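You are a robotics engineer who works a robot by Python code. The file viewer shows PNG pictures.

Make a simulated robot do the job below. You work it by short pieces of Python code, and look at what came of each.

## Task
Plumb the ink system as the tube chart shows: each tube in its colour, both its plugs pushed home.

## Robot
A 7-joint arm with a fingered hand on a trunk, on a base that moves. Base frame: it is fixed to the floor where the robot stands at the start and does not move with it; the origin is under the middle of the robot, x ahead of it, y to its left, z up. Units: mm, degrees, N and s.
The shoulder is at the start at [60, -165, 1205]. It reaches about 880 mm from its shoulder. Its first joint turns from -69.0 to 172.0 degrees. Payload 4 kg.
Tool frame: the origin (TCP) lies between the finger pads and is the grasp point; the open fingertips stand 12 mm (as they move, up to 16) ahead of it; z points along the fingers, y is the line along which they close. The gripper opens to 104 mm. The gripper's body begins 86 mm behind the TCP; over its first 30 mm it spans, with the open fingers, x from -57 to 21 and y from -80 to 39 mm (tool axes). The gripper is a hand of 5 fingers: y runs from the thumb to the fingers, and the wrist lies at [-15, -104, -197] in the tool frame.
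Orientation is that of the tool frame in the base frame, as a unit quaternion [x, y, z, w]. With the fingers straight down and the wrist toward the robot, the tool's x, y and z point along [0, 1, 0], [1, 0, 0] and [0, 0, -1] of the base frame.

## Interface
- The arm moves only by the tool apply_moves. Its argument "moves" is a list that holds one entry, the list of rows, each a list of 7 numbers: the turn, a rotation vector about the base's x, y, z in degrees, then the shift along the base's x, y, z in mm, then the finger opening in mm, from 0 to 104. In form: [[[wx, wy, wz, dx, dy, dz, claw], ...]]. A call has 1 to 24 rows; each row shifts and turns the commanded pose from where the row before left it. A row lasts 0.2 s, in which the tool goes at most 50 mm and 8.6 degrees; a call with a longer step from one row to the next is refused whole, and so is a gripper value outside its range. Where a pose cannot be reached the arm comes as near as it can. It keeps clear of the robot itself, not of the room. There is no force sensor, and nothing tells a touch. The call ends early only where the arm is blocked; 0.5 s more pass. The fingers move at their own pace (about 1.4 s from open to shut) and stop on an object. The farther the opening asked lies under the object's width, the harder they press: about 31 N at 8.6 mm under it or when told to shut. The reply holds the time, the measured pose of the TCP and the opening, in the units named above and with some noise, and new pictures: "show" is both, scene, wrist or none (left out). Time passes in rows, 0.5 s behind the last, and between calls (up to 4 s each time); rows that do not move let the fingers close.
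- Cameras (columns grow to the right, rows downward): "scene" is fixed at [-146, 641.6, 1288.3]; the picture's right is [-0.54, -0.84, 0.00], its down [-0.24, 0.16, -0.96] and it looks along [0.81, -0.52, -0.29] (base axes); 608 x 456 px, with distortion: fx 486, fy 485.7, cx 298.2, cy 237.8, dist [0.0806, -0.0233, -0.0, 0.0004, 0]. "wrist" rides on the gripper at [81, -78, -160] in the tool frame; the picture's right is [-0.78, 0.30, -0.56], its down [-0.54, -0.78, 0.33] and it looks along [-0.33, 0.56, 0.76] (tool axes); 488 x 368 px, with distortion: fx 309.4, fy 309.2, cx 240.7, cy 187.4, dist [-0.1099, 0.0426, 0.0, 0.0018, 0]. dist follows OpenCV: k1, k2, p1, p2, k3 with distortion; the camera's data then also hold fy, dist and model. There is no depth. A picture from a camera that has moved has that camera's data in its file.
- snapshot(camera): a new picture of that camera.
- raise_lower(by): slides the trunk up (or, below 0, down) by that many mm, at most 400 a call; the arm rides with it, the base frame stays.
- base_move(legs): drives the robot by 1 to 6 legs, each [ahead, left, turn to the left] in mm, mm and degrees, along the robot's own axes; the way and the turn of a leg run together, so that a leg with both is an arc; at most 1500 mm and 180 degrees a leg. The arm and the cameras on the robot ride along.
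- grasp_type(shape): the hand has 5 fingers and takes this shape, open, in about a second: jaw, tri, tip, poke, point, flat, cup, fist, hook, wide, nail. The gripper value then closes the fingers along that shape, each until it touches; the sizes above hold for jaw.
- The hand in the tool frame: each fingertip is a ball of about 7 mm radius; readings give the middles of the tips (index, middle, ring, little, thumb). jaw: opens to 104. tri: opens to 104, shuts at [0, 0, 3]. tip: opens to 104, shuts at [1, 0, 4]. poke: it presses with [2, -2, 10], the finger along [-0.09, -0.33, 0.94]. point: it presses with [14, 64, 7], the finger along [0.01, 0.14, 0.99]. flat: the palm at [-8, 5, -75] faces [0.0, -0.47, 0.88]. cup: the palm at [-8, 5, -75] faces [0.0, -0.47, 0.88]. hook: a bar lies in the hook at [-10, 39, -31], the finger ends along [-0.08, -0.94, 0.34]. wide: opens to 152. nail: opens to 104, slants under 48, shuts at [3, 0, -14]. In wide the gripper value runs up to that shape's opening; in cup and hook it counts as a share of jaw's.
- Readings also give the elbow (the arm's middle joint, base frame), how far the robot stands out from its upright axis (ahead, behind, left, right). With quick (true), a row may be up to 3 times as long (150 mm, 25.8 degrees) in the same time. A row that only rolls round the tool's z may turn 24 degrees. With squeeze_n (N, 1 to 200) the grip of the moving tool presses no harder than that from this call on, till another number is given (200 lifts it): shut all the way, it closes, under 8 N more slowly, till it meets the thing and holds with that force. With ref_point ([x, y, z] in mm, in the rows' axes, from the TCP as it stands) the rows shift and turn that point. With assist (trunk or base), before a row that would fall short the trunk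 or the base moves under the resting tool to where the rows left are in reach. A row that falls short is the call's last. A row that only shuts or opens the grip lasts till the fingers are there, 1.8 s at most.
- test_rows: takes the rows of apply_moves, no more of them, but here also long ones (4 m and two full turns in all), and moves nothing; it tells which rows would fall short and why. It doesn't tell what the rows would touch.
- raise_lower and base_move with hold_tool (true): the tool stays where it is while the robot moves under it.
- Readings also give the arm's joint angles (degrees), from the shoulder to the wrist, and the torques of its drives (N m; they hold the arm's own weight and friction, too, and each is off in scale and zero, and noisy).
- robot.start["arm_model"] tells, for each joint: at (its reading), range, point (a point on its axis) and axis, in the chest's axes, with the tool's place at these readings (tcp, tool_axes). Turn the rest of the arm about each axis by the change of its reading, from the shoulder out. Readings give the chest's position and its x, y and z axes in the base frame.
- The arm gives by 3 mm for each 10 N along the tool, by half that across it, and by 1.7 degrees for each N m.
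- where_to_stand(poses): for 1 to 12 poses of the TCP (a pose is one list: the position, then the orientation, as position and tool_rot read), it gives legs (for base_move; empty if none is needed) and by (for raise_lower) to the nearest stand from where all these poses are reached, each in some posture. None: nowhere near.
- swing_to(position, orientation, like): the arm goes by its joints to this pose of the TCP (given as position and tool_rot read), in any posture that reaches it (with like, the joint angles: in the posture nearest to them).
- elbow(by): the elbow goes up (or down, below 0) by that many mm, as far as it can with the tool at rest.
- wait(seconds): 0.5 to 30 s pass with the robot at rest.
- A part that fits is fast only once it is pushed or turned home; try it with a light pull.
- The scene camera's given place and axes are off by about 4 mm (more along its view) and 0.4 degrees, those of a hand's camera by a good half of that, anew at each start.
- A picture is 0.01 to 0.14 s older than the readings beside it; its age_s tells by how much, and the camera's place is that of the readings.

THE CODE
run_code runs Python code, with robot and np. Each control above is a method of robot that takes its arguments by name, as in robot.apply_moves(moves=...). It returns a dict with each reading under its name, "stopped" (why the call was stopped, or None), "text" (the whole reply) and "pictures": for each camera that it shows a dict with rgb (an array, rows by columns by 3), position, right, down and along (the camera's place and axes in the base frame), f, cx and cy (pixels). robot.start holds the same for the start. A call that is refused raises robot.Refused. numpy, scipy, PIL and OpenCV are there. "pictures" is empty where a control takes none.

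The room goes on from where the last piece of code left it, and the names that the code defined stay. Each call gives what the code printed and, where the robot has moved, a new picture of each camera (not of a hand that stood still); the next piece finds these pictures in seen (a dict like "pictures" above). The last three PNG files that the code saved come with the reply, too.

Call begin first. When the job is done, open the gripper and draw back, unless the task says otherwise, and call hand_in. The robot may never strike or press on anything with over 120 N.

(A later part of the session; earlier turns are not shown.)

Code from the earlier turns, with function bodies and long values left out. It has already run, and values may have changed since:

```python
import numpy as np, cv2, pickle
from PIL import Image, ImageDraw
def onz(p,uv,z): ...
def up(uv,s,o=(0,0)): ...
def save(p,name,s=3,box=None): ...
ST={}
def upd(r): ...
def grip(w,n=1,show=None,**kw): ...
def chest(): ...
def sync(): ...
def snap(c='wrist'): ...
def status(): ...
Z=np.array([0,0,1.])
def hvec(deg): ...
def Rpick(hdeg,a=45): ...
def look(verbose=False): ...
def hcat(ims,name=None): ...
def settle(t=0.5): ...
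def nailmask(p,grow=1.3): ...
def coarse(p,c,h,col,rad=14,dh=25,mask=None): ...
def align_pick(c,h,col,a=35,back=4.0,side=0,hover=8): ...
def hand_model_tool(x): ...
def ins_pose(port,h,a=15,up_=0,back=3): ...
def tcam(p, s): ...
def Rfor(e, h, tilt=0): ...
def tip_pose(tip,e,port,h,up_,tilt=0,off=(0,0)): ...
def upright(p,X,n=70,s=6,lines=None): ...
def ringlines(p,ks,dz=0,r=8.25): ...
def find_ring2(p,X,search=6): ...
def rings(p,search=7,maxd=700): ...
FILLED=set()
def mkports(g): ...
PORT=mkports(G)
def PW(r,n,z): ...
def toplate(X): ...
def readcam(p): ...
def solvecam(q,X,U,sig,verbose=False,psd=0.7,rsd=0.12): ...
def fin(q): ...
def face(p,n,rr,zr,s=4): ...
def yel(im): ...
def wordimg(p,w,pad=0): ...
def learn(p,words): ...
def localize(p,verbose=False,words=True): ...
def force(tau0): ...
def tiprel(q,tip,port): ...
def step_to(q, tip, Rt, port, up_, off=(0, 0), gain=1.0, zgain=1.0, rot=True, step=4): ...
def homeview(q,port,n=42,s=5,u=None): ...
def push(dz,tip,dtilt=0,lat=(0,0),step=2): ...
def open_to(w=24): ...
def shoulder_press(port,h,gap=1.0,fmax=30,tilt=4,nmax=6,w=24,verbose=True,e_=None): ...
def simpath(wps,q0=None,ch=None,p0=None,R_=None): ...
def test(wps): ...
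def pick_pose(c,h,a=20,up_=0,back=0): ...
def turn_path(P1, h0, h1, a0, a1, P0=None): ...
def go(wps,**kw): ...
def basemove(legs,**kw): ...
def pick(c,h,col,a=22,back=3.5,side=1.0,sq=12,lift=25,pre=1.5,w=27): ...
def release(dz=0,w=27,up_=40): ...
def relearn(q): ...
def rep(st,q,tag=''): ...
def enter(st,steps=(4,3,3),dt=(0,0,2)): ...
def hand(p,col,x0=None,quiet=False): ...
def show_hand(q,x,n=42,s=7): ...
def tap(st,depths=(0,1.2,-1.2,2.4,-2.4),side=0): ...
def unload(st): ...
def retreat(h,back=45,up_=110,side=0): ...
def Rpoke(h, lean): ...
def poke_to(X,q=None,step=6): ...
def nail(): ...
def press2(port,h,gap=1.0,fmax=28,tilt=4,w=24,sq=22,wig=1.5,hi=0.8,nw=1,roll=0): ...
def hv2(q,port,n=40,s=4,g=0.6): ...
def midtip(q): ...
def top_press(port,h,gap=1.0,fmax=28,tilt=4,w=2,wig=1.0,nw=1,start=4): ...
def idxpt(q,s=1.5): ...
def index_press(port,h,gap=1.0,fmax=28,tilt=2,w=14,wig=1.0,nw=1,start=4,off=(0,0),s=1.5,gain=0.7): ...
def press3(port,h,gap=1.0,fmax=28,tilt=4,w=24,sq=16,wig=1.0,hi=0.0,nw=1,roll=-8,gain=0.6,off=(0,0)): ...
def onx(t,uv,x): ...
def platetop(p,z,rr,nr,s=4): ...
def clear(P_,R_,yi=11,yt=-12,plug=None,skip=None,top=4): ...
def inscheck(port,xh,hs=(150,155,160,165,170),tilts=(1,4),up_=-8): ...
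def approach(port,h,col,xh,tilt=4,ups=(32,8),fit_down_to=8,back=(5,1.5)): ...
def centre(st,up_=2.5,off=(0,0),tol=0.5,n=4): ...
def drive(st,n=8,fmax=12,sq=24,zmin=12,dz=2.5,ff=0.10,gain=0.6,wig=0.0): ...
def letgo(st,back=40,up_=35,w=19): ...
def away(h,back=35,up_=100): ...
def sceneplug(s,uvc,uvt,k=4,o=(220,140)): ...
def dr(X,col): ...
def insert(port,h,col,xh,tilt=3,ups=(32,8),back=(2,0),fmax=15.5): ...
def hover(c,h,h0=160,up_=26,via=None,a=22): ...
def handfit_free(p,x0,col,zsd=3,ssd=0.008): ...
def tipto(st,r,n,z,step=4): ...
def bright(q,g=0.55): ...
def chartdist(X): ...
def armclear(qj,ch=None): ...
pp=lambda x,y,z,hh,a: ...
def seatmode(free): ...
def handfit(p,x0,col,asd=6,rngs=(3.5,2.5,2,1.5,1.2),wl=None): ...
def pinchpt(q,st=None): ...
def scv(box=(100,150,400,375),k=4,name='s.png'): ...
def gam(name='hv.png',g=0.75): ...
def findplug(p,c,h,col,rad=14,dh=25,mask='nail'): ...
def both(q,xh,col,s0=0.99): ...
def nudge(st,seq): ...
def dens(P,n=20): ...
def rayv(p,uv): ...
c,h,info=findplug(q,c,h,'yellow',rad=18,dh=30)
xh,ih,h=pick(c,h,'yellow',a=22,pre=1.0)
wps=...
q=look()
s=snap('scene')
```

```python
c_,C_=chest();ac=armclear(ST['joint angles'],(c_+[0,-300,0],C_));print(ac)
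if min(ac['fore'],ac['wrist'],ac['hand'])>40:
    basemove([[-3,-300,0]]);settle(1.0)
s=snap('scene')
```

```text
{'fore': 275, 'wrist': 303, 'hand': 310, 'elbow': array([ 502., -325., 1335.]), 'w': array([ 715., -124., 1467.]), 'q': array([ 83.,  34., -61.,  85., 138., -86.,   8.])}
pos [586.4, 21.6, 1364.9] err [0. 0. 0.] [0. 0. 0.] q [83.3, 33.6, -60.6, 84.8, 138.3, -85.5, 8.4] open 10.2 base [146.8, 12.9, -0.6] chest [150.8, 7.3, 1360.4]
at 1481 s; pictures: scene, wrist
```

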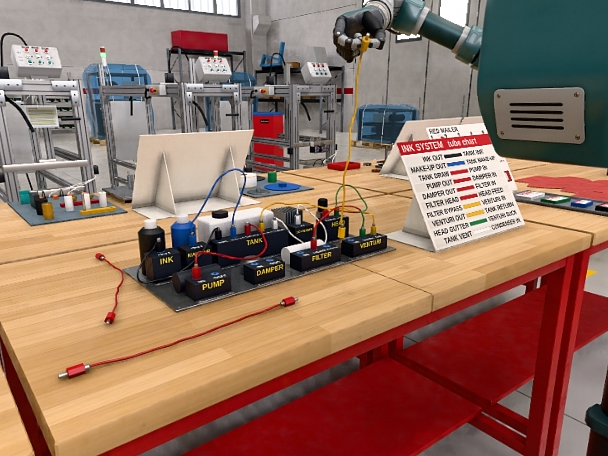

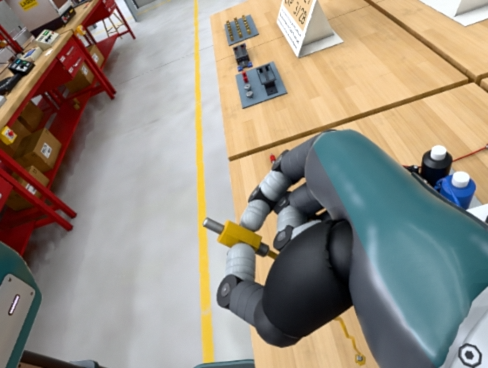

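```python
go([(np.array([555,70,1345.]),Rpick(160,55))],step=8);settle(3.0)
wps=[(np.array([558,68,1295.]),Rpick(160,55)),(np.array([580,45,1240.]),Rpick(160,50)),(np.array([630,0,1130.]),Rpick(160,35)),(np.array([665,-45,1050.]),Rpick(160,10))]
print(simpath(wps));go(wps,step=15,astep=5);settle(0.5);status()
q=look();x2,i2=hand(q,'yellow',xh);s=scv((220,140,520,365))
```

```text
(True, array([ 64.,  43., -72.,  93.,  96., -60., -27.]), 30, 'elbow z', 1249)
pos [667.0, -43.9, 1050.0] err [2.  1.1 0. ] [0.14 0.11 0.22] q [64.4, 43.1, -73.3, 92.9, 96.6, -59.9, -27.1] open 9.7 base [146.8, 12.7, -0.6] chest [150.2, 6.7, 1359.8]
 hand: c [  4.97  -0.26 -10.16] ang [13.85  3.18  3.48] s 1.001 tip [26.96  1.   -4.74] near [ -0.36 -10.57] ymid -0.2 n 95 med 0.11 cost 20
at 1497 s; pictures: scene, wrist, s.png
```

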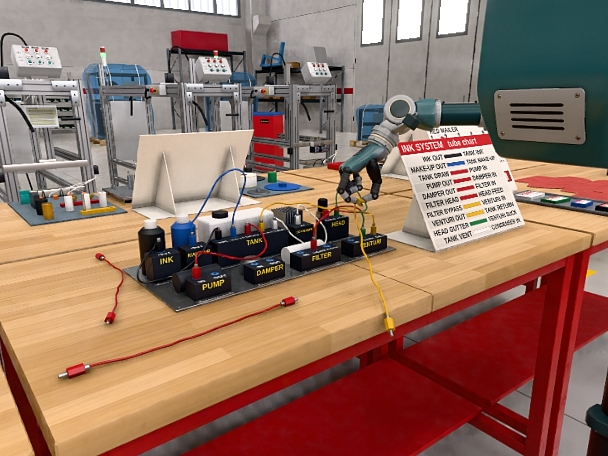

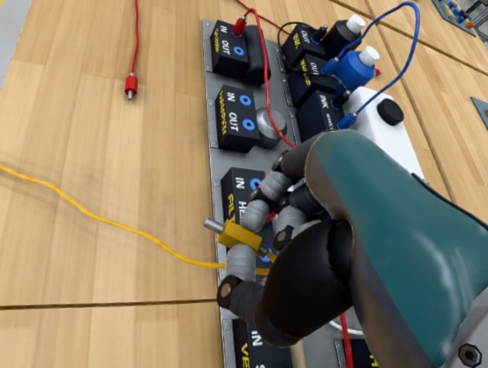

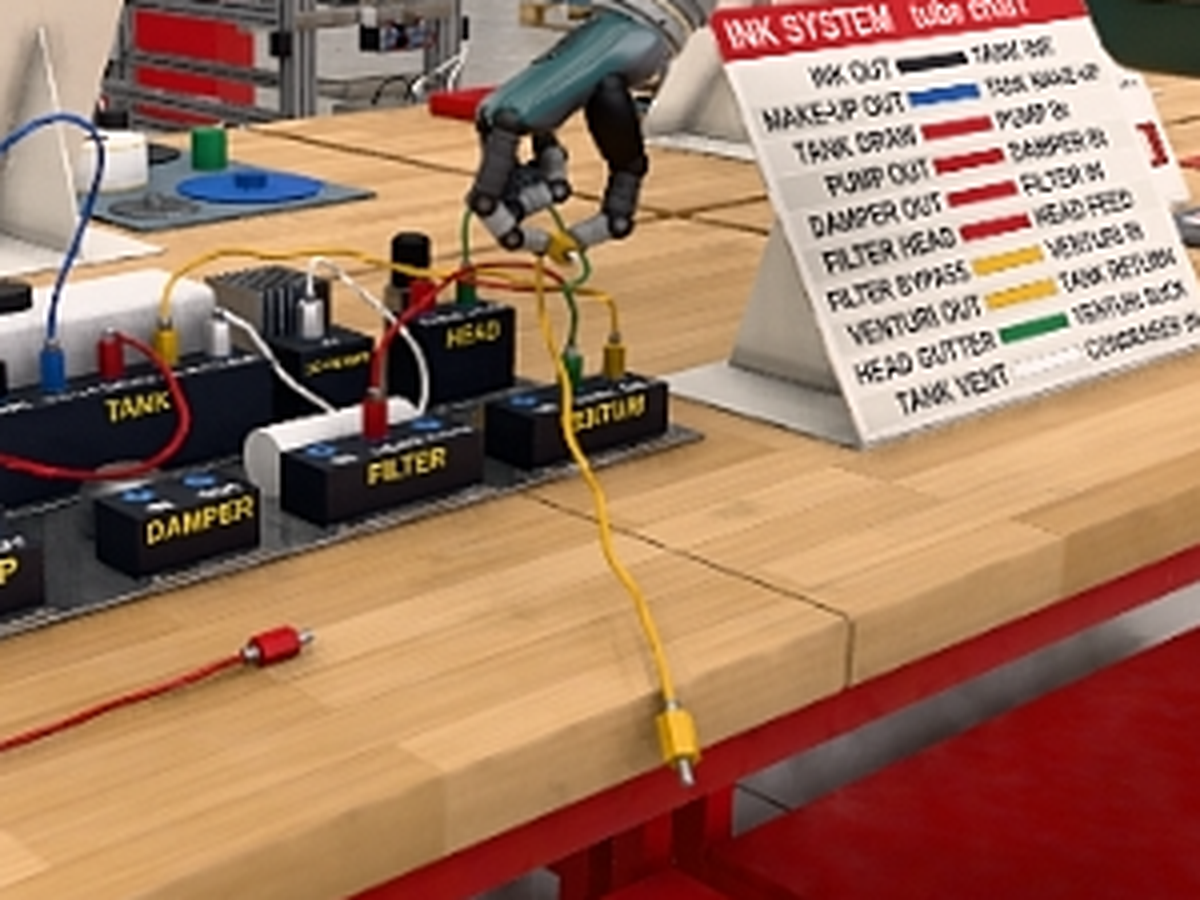

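```python
wps=[(np.array([650,-10,1150.]),Rpick(160,35)),(np.array([620,60,1260.]),Rpick(160,50)),(np.array([590,110,1310.]),Rpick(160,55))]
print(simpath(wps));go(wps,step=15,astep=5);settle(1.5)
s=snap('scene');im1=Image.fromarray(s['rgb']).crop((220,140,520,365)).resize((600,450),Image.LANCZOS)
wps=[(np.array([600,95,1285.]),Rpick(160,55)),(np.array([640,35,1240.]),Rpick(160,50))]
go(wps,step=12,astep=5);settle(1.0)
s=snap('scene');im2=Image.fromarray(s['rgb']).crop((220,140,520,365)).resize((600,450),Image.LANCZOS)
hcat([im1,im2],'s.png')
```

```text
(True, array([ 80.,  24., -65.,  83., 132., -77.,   7.]), 32, 'elbow z', 1257)
at 1508 s; pictures: scene, wrist, s.png
```

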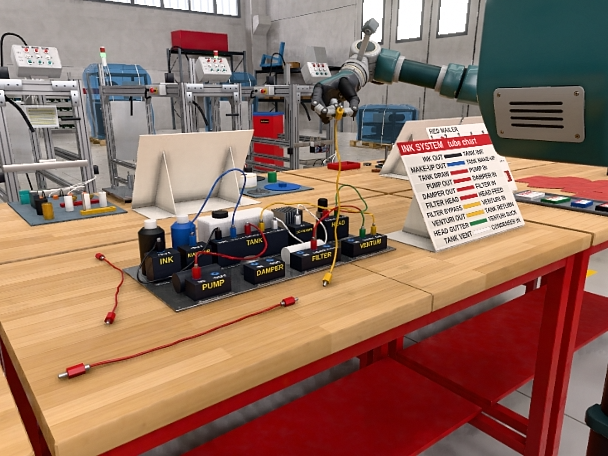

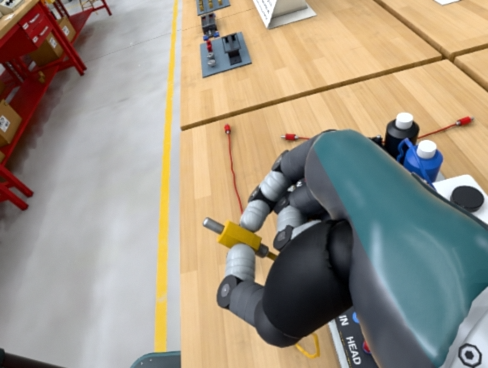

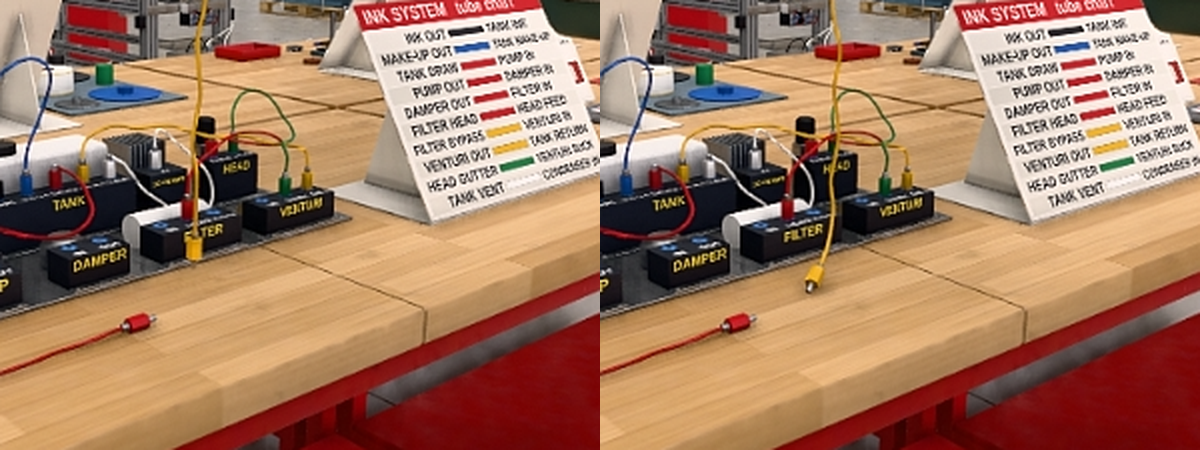

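```python
print(onz(s,up((810-600,290),2,(220,140)),902))
ims=[]
for P_,R_ in [(np.array([680,-25,1170.]),Rpick(160,40)),(np.array([700,-65,1090.]),Rpick(160,10))]:
    go([(P_,R_)],step=12,astep=5);settle(0.7)
    s=snap('scene');ims.append(Image.fromarray(s['rgb']).crop((220,140,520,365)).resize((600,450),Image.LANCZOS))
hcat(ims,'s.png');q=look(True);x2,i2=hand(q,'yellow',xh);status();print(armclear(ST['joint angles']))
inscheck('v_in',x2,hs=(150,155,160,165),tilts=(4,8))
```

```text
[617.51  88.34 902.  ]
rings ['p_out', 'd_in', 'd_out', 'f_in', 'v_in'] words {} corr [ 0.52 -0.14 -0.84 -0.04 -0.02  0.04] res 0.09 sd [0.36 0.22 0.45]
 hand: c [  4.92  -0.52 -10.08] ang [14.1   2.86  5.21] s 0.995 tip [26.75  0.6  -4.59] near [ -0.61 -10.48] ymid -0.2 n 99 med 0.09 cost 28
pos [701.7, -64.1, 1088.5] err [ 1.7  0.9 -1.5] [0.47 0.05 0.07] q [68.1, 41.7, -70.0, 86.0, 100.8, -66.0, -31.5] open 9.7 base [146.8, 12.7, -0.6] chest [149.6, 6.2, 1359.6]
{'fore': 141, 'wrist': 133, 'hand': 135, 'elbow': array([ 453., -372., 1266.]), 'w': array([ 709., -180., 1281.]), 'q': array([ 68.,  42., -70.,  86., 101., -66., -32.])}
150 4 cam [ 390. -177.  934.] [(9.7, 'itip', 'VENTURI'), (10.7, 'iDIP', 'VENTURI'), (11.1, 'ttip', 'VENTURI'), (12.5, 'tmid', 'VENTURI')]
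150 8 cam [ 391. -177.  945.] [(9.7, 'itip', 'VENTURI'), (11.1, 'iDIP', 'VENTURI'), (11.3, 'ttip', 'VENTURI'), (12.9, 'tmid', 'VENTURI')]
155 4 cam [ 406. -179.  934.] [(9.7, 'itip', 'VENTURI'), (10.7, 'iDIP', 'VENTURI'), (11.1, 'ttip', 'VENTURI'), (12.5, 'tmid', 'VENTURI')]
155 8 cam [ 406. -179.  945.] [(9.7, 'itip', 'VENTURI'), (11.1, 'tmid', 'v_suck'), (11.2, 'iDIP', 'VENTURI'), (11.3, 'ttip', 'VENTURI')]
160 4 cam [ 422. -180.  934.] [(9.7, 'itip', 'VENTURI'), (10.8, 'iDIP', 'VENTURI'), (10.8, 'tmid', 'v_suck'), (11.1, 'tIP', 'v_suck')]
160 8 cam [ 422. -179.  945.] [(8.9, 'tIP', 'v_suck'), (9.0, 'tmid', 'v_suck'), (9.7, 'itip', 'VENTURI'), (11.2, 'iDIP', 'VENTURI')]
165 4 cam [ 437. -179.  934.] [(7.9, 'tIP', 'v_suck'), (8.7, 'tmid', 'v_suck'), (9.7, 'itip', 'VENTURI'), (10.8, 'iDIP', 'VENTURI')]
165 8 cam [ 437. -178.  945.] [(5.8, 'tIP', 'v_suck'), (7.0, 'tmid', 'v_suck'), (9.7, 'itip', 'VENTURI'), (11.3, 'iDIP', 'VENTURI')]
at 1513 s; pictures: scene, wrist, s.png
```

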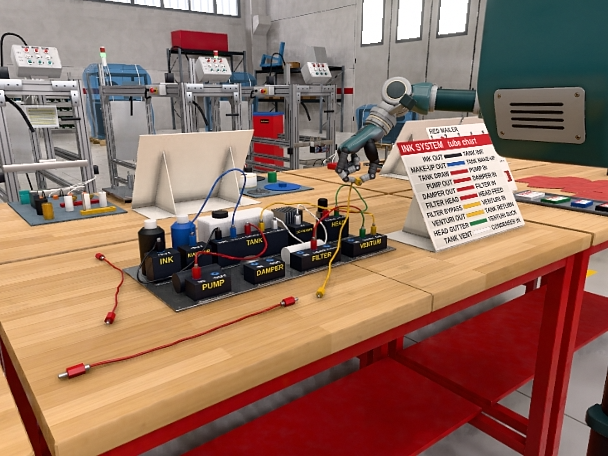

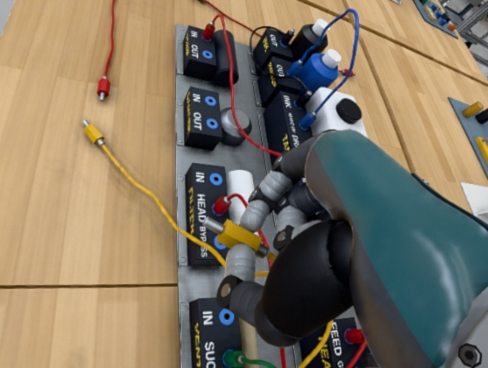

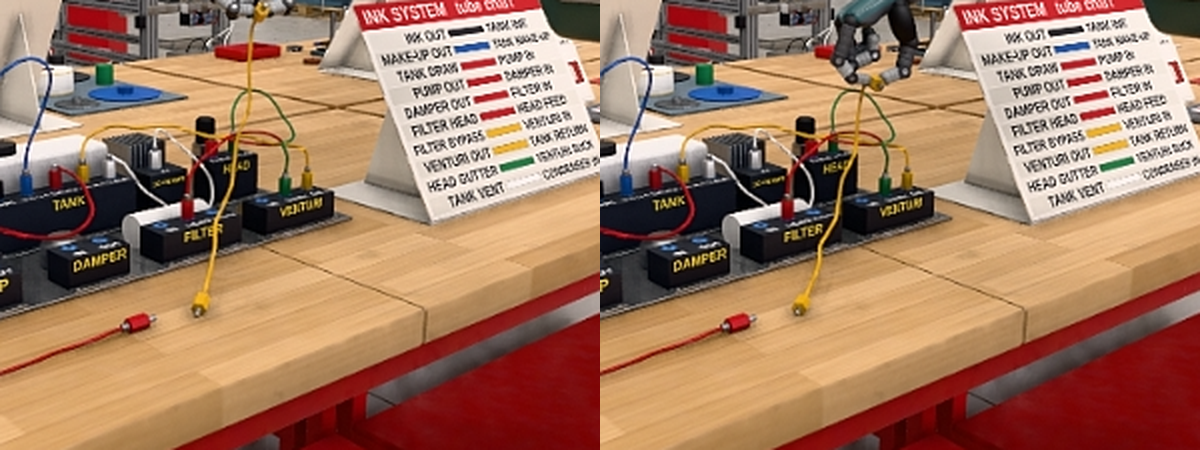

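```python
xh,ih=x2,i2;hI=160;port='v_in'
Pa=PORT[port]+hvec(hI)*50;Pa[2]=1030
wps=[(Pa+Z*30,Rpick(hI,-30)),(Pa,Rfor(ih['e'],hI,8))]
P_,R_=tip_pose(ih['tip'],ih['e'],port,hI,-8,5);r=simpath(wps+[(P_,R_)]);print(r,armclear(r[1]))
go(wps,step=20,astep=6);settle(0.5);status();print(armclear(ST['joint angles']))
q=look(True);x2,i2=hand(q,'yellow',xh);save(q,'w.png',2);s=scv((220,140,520,365))
```

```text
(True, array([ 36.,  40., -72.,  94., -35., -33.,  13.]), 27, 'elbow z', 1142) {'fore': 177, 'wrist': 169, 'hand': 149, 'elbow': array([ 369., -363., 1142.]), 'w': array([ 565., -130., 1043.]), 'q': array([ 36.,  40., -72.,  94., -35., -33.,  13.])}
pos [709.3, -74.2, 1029.5] err [ 1.39  2.85 -0.5 ] [-0.05 -0.16  0.08] q [39.8, 46.8, -75.4, 115.6, -20.1, -47.7, 2.5] open 9.7 base [146.8, 12.7, -0.6] chest [148.1, 7.8, 1359.8]
{'fore': 256, 'wrist': 251, 'hand': 195, 'elbow': array([ 364., -392., 1173.]), 'w': array([ 505., -109., 1123.]), 'q': array([ 40.,  47., -75., 116., -20., -48.,   2.])}
rings ['f_in', 'v_in'] words {'TANK': 3, 'HEAD': 2, 'VENTURI': 5, 'FILTER': 1, 'COND': 2} corr [-0.11 -1.56 -0.1   0.1   0.03  0.06] res 0.11 sd [0.12 0.09 0.06]
 hand: c [  5.    -1.52 -10.09] ang [16.3   6.81 23.55] s 1.004 tip [26.67  1.18 -3.75] near [ -1.73 -10.59] ymid -0.2 n 110 med 0.19 cost 46
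at 1517 s; pictures: scene, wrist, w.png, s.png
```

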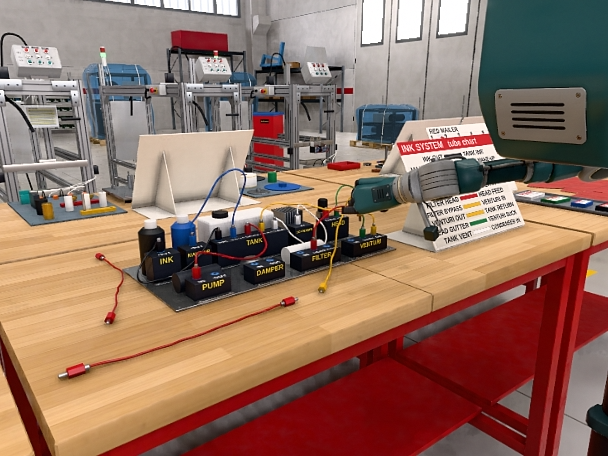

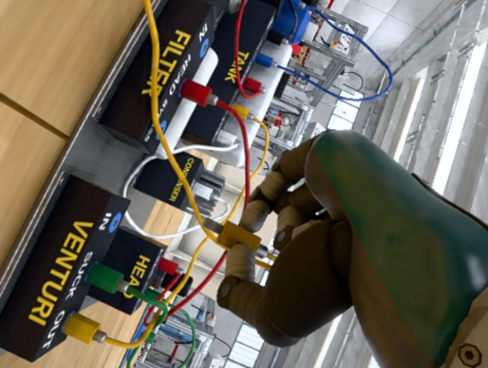

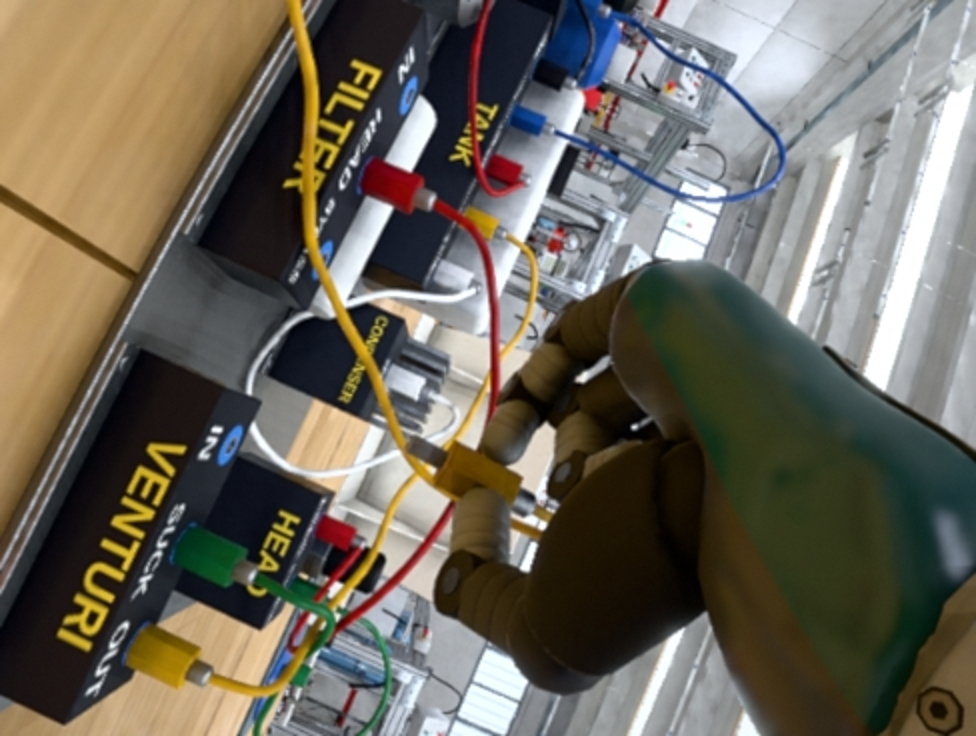

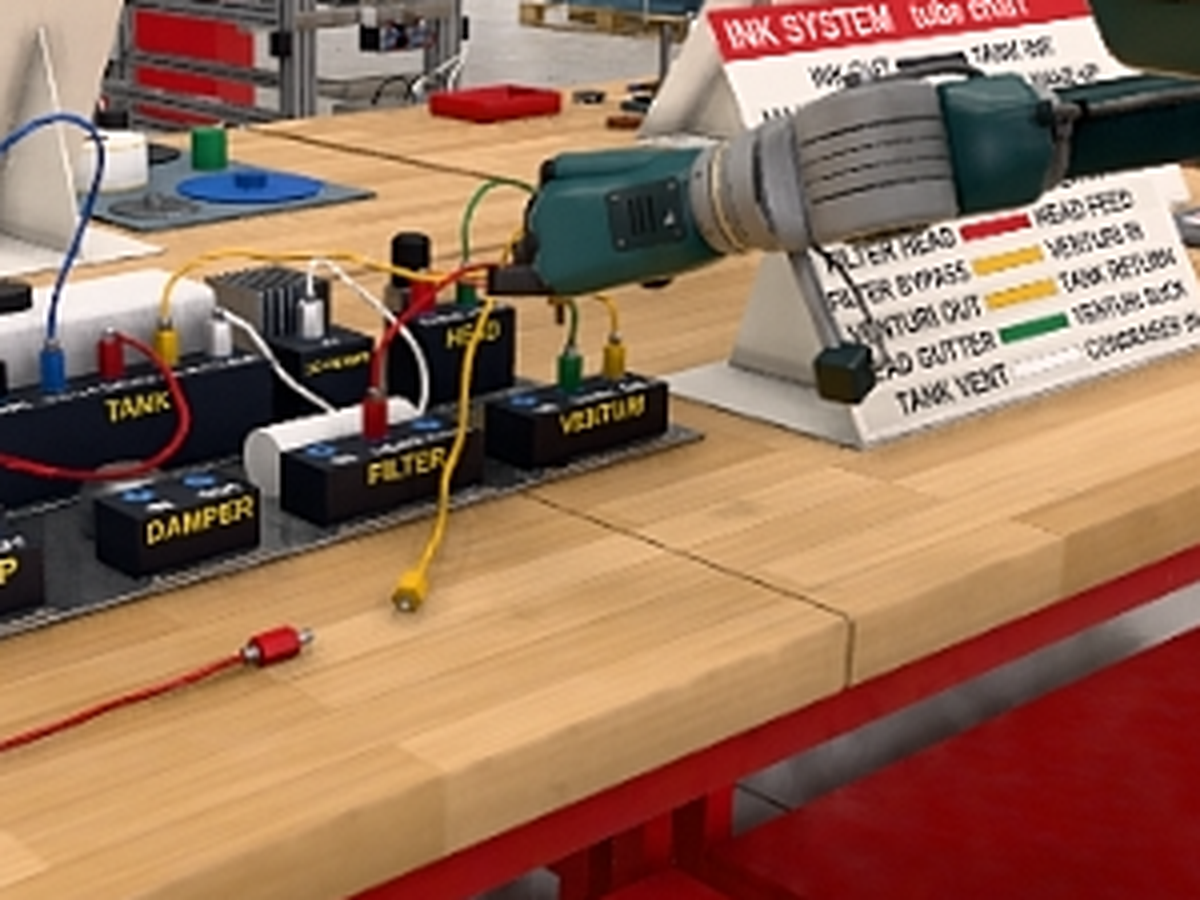

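```python
st=approach(port,hI,'yellow',xh,tilt=5,ups=(32,9),back=(4,1));save(st['q'],'w.png',2);s=scv((220,140,520,365))
```

```text
hand: c [  4.88  -0.75 -10.09] ang [14.06  4.22  1.75] s 0.996 tip [26.69  0.91 -4.63] near [ -0.87 -10.49] ymid -0.9 n 114 med 0.10 cost 15
 up 32 tip [-0.05 -5.1  32.14] lean r,n [3.3 4.1] nr 1 nw 9 corr [0.18 0.11 0.73] cam [ 422.08 -184.86  976.86]
 hand: c [  4.6   -0.72 -10.13] ang [16.    1.78  2.63] s 1.002 tip [26.41 -0.01 -3.88] near [ -0.76 -10.5 ] ymid -0.0 n 118 med 0.09 cost 19
 up 9 tip [ 0.62  0.6  10.22] lean r,n [-0.9  3.9] nr 0 nw 11 corr [0.13 0.15 0.71] cam [ 421.21 -179.47  956.47]
 clear [(11.2, 'itip', 'VENTURI'), (11.6, 'tmid', 'v_suck'), (11.7, 'tIP', 'v_suck'), (12.4, 'iDIP', 'VENTURI')]
at 1521 s; pictures: scene, wrist, app.png, w.png, s.png
```

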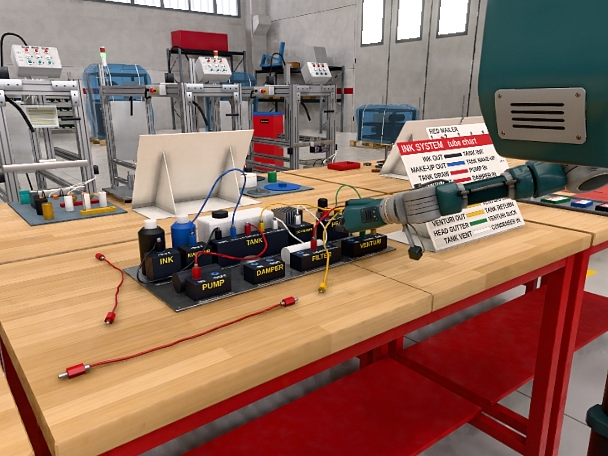

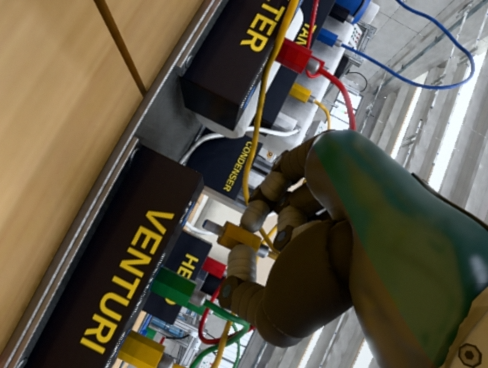

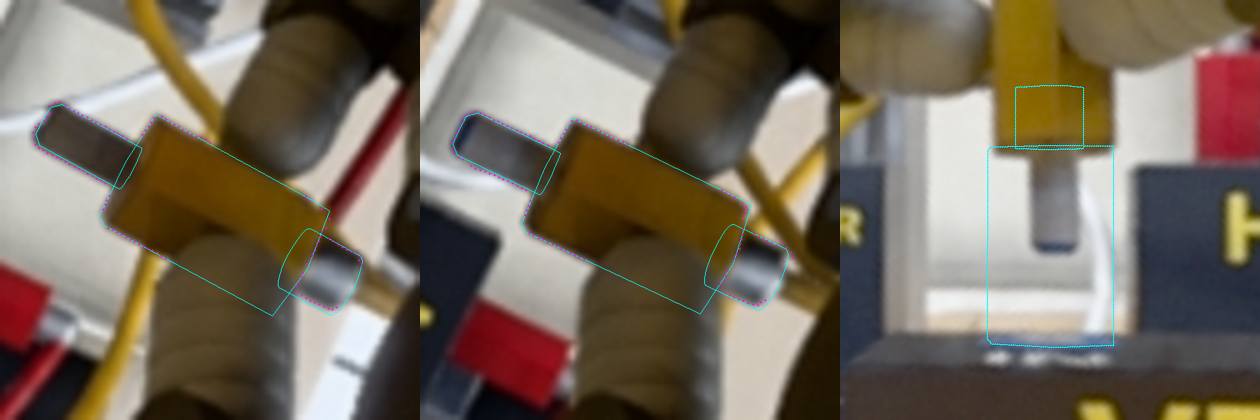

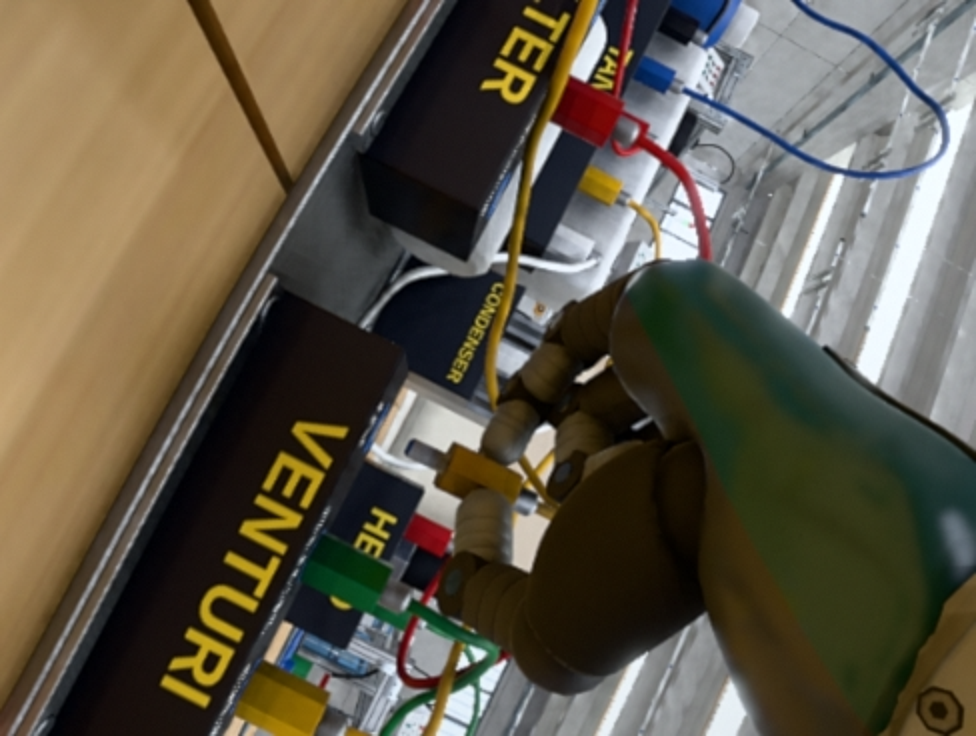

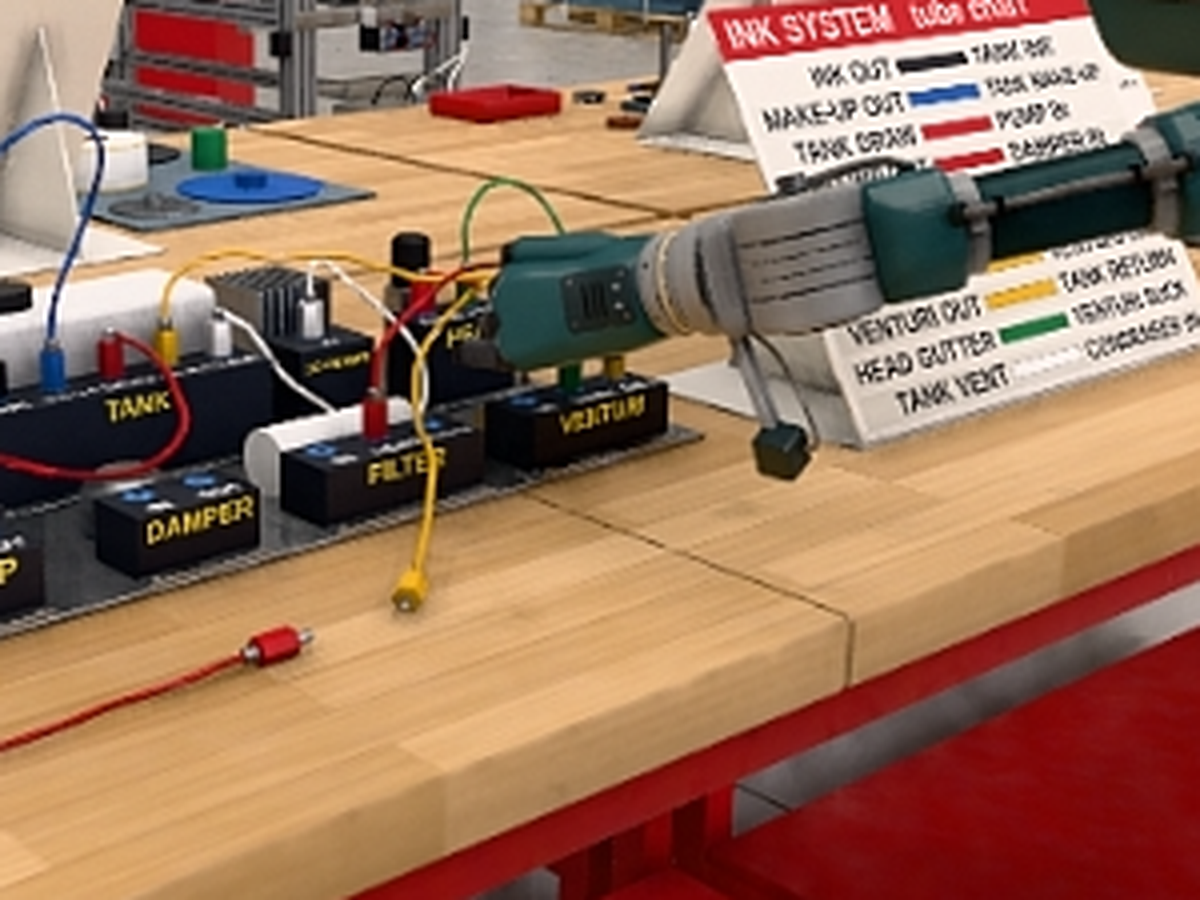

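```python
ok=tap(st);print(ok)
if ok: F=drive(st,n=12,fmax=15.5,zmin=8.5)
```

```text
centre tip [-1.35  0.46  2.87] F [-0. -0. -0.] nw 11 nr 0 cam z 949.1 dist 23.9
  centre tip [ 0.08 -0.01  2.17] F [-0. -0. -0.] nw 10 nr 0 cam z 948.4 dist 23.9
  tap 0.0 tip [ 0.65 -0.59 -2.52] F [1.19 0.99 2.93] nw 11 nr 0 cam z 943.5 dist 23.9
True
   start pinch [ 0.08  0.99 21.14] F [2.43 1.58 1.98] nw 11 cam z 943.3 dist 23.9
   push pinch [ 0.18  0.98 21.16] F [1.42 1.11 3.49] nw 11 cam z 943.2 dist 23.9
   push pinch [ 0.07  0.54 18.65] F [3.61 1.64 4.65] nw 11 cam z 940.3 dist 23.9
   push pinch [-0.3   0.19 16.64] F [2.63 0.72 8.01] nw 12 cam z 937.8 dist 23.9
   push pinch [-0.25  0.27 16.18] F [ 0.82  0.84 10.51] nw 12 cam z 937.2 dist 23.9
   push pinch [-0.38  0.04 12.65] F [5.09 3.02 7.12] nw 12 cam z 934.2 dist 23.3
   push pinch [-0.37  0.   11.34] F [5.21 3.   8.34] nw 12 cam z 932.8 dist 23.3
   push pinch [-0.3  -0.16 11.31] F [ 4.83  3.11 11.27] nw 11 cam z 932.2 dist 23.3
   push pinch [-0.29 -0.26 11.  ] F [ 4.86  2.85 13.54] nw 11 cam z 931.3 dist 23.3
   push pinch [-0.26 -0.29  9.85] F [ 2.76  2.33 17.58] nw 11 cam z 929.8 dist 23.3
at 1531 s; pictures: scene, wrist, ent.png, drv.png
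```

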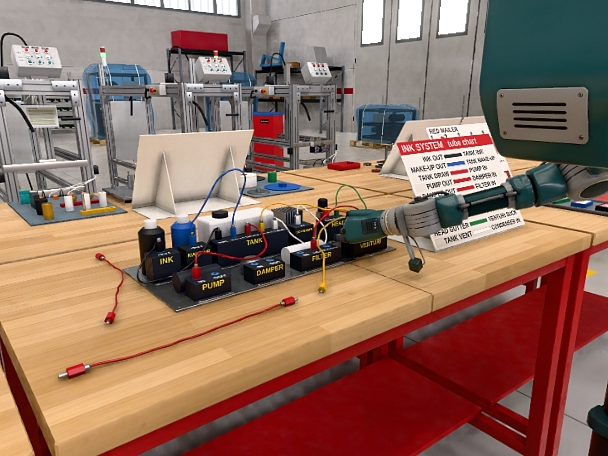

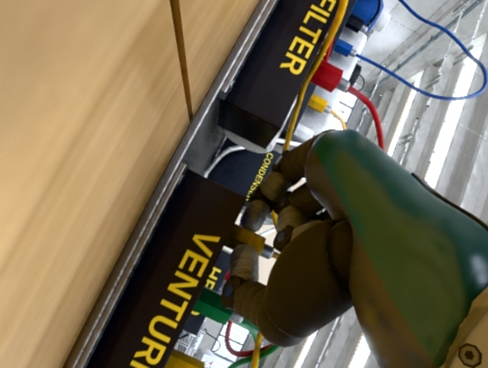

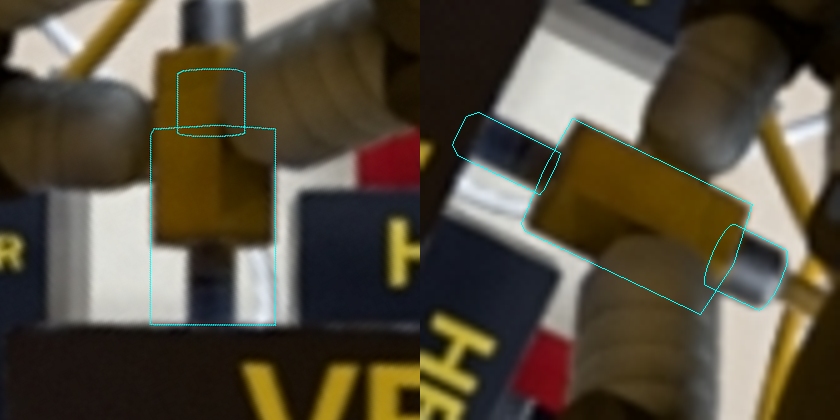

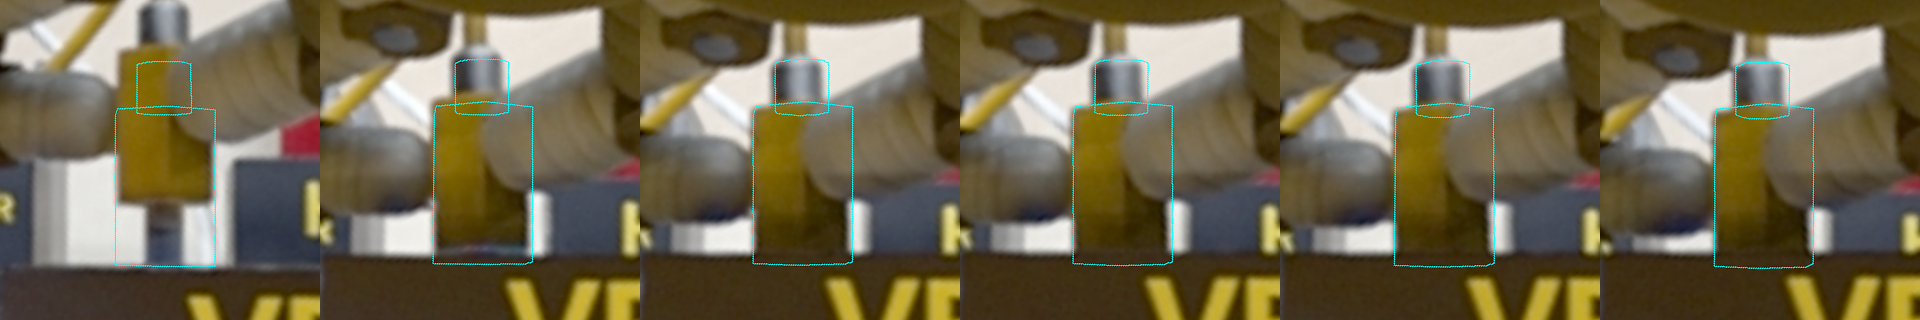

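```python
q=letgo(st,34,35,w=19);FILLED.add('v_in');Image.open('hv.png').save('hv1.png')
away(160,45,90);upd(robot.elbow(by=80));sync();status()
s=scv((220,140,520,365))
```

```text
pos [675.4, -68.2, 1074.0] err [0. 0. 0.] [0. 0. 0.] q [65.6, 48.4, -104.3, 126.0, -21.0, -63.0, 16.7] open 26.9 base [146.8, 12.7, -0.6] chest [150.0, 7.0, 1359.9]
at 1541 s; pictures: scene, wrist, hv.png, hv1.png, s.png
```

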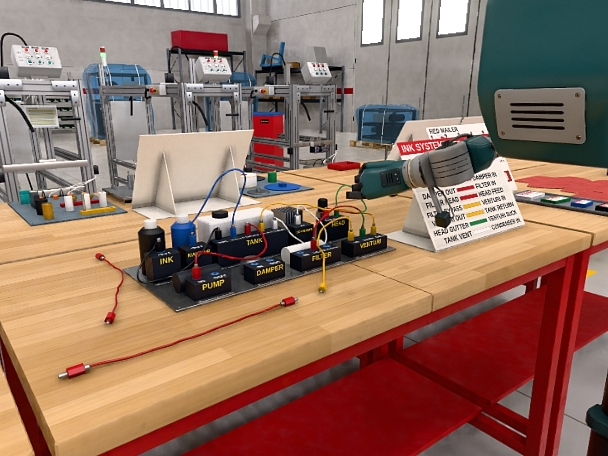

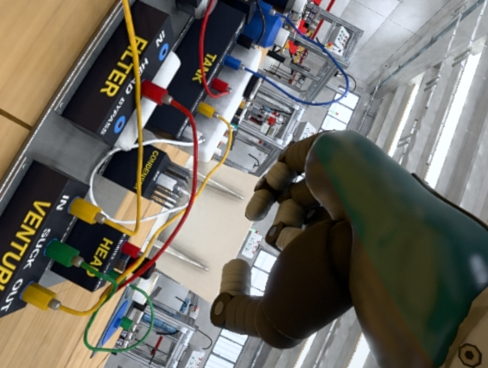

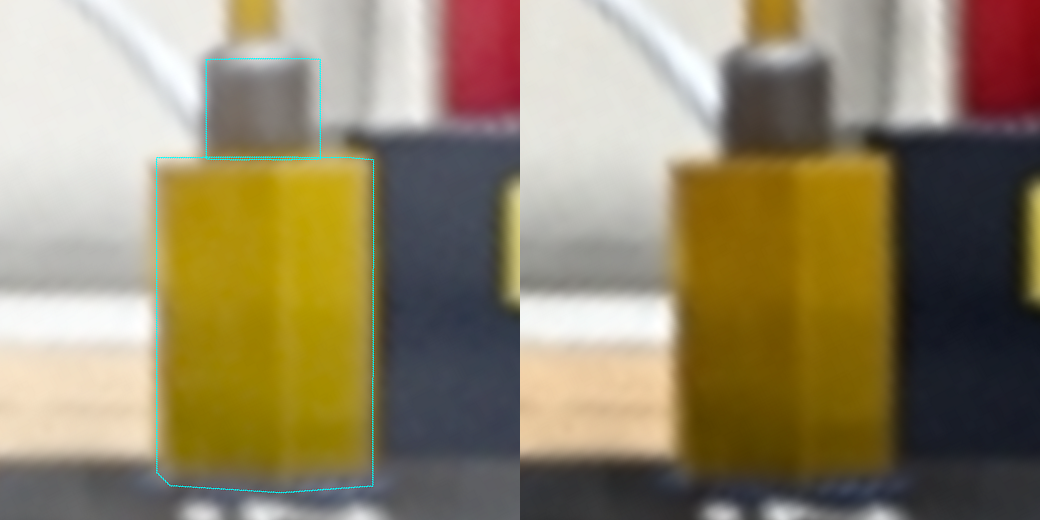

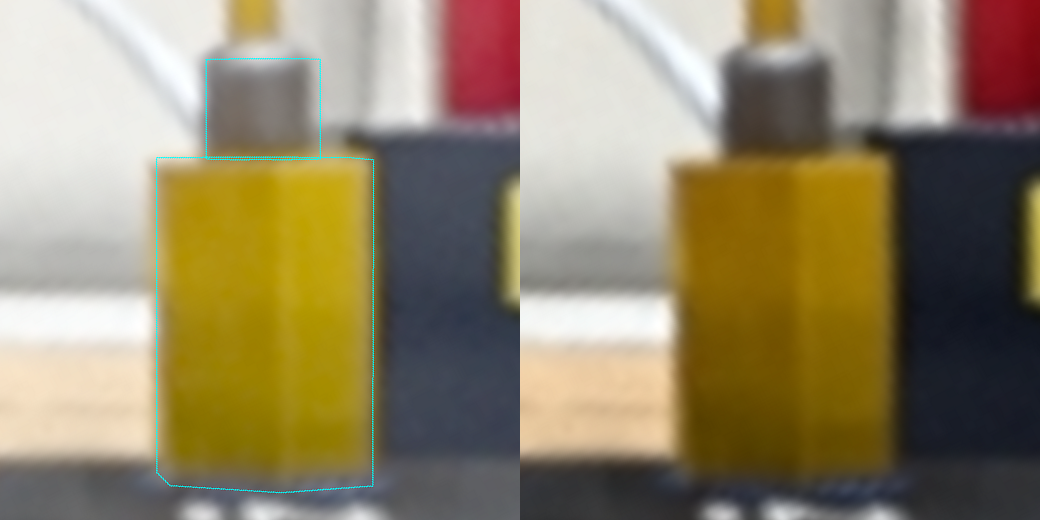

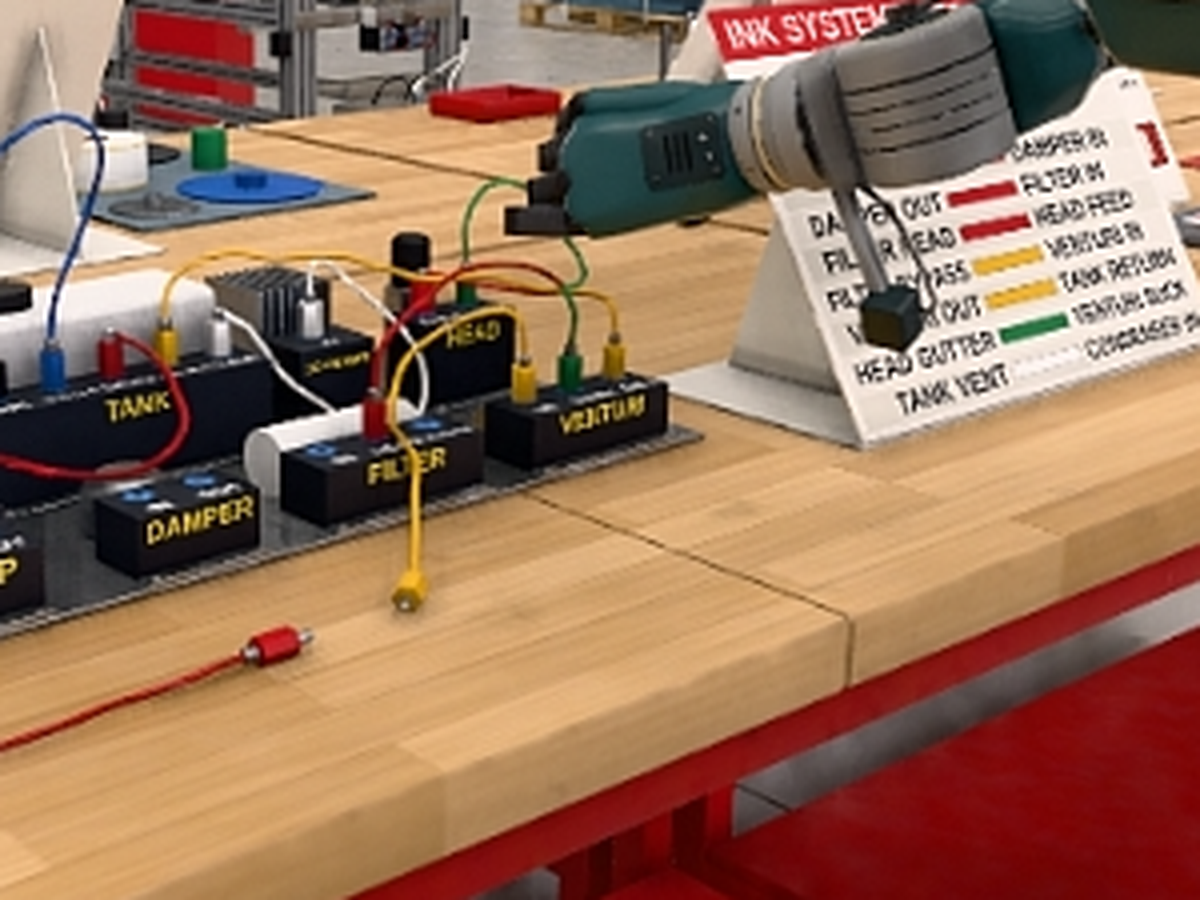

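```python
c,h=sceneplug(s,(411,590),(404,604))
c=c+[7,-6,0]
q=hover(c,h,160,via=[630,40,1085]);c,h,info=findplug(q,c,h,'yellow',rad=18,dh=30);info['im'].save('f.png')
```

```text
scene plug [599.54 107.21 907.2 ] 133.88081925520925
(True, array([  71.,   27., -111.,   93.,   62.,  -20.,   43.]), 17, 'elbow z', 1251)
rings ['p_out', 'd_in', 'd_out'] words {'DAMPER': 2, 'MAKEUP': 2, 'TANK': 2} corr [-1.84  0.31 -0.24 -0.03 -0.07  0.04] res 0.13 sd [0.2  0.18 0.29]
pos [607.8, 101.4, 920.5] err [0.97 0.78 1.89] [ 0.46  0.11 -0.  ] q [68.6, 28.1, -108.1, 93.5, 62.0, -22.0, 40.8] open 26.9 base [146.8, 12.7, -0.6] chest [150.4, 7.5, 1361.0]
 plug [607.19  97.59 907.12 135.4   -0.08   3.81] -> [607.19  97.59] coarse [607.69  97.72] 136 score 0.44 n 120 med 0.12 rings 3
at 1546 s; pictures: scene, wrist, w.png, f.png
```

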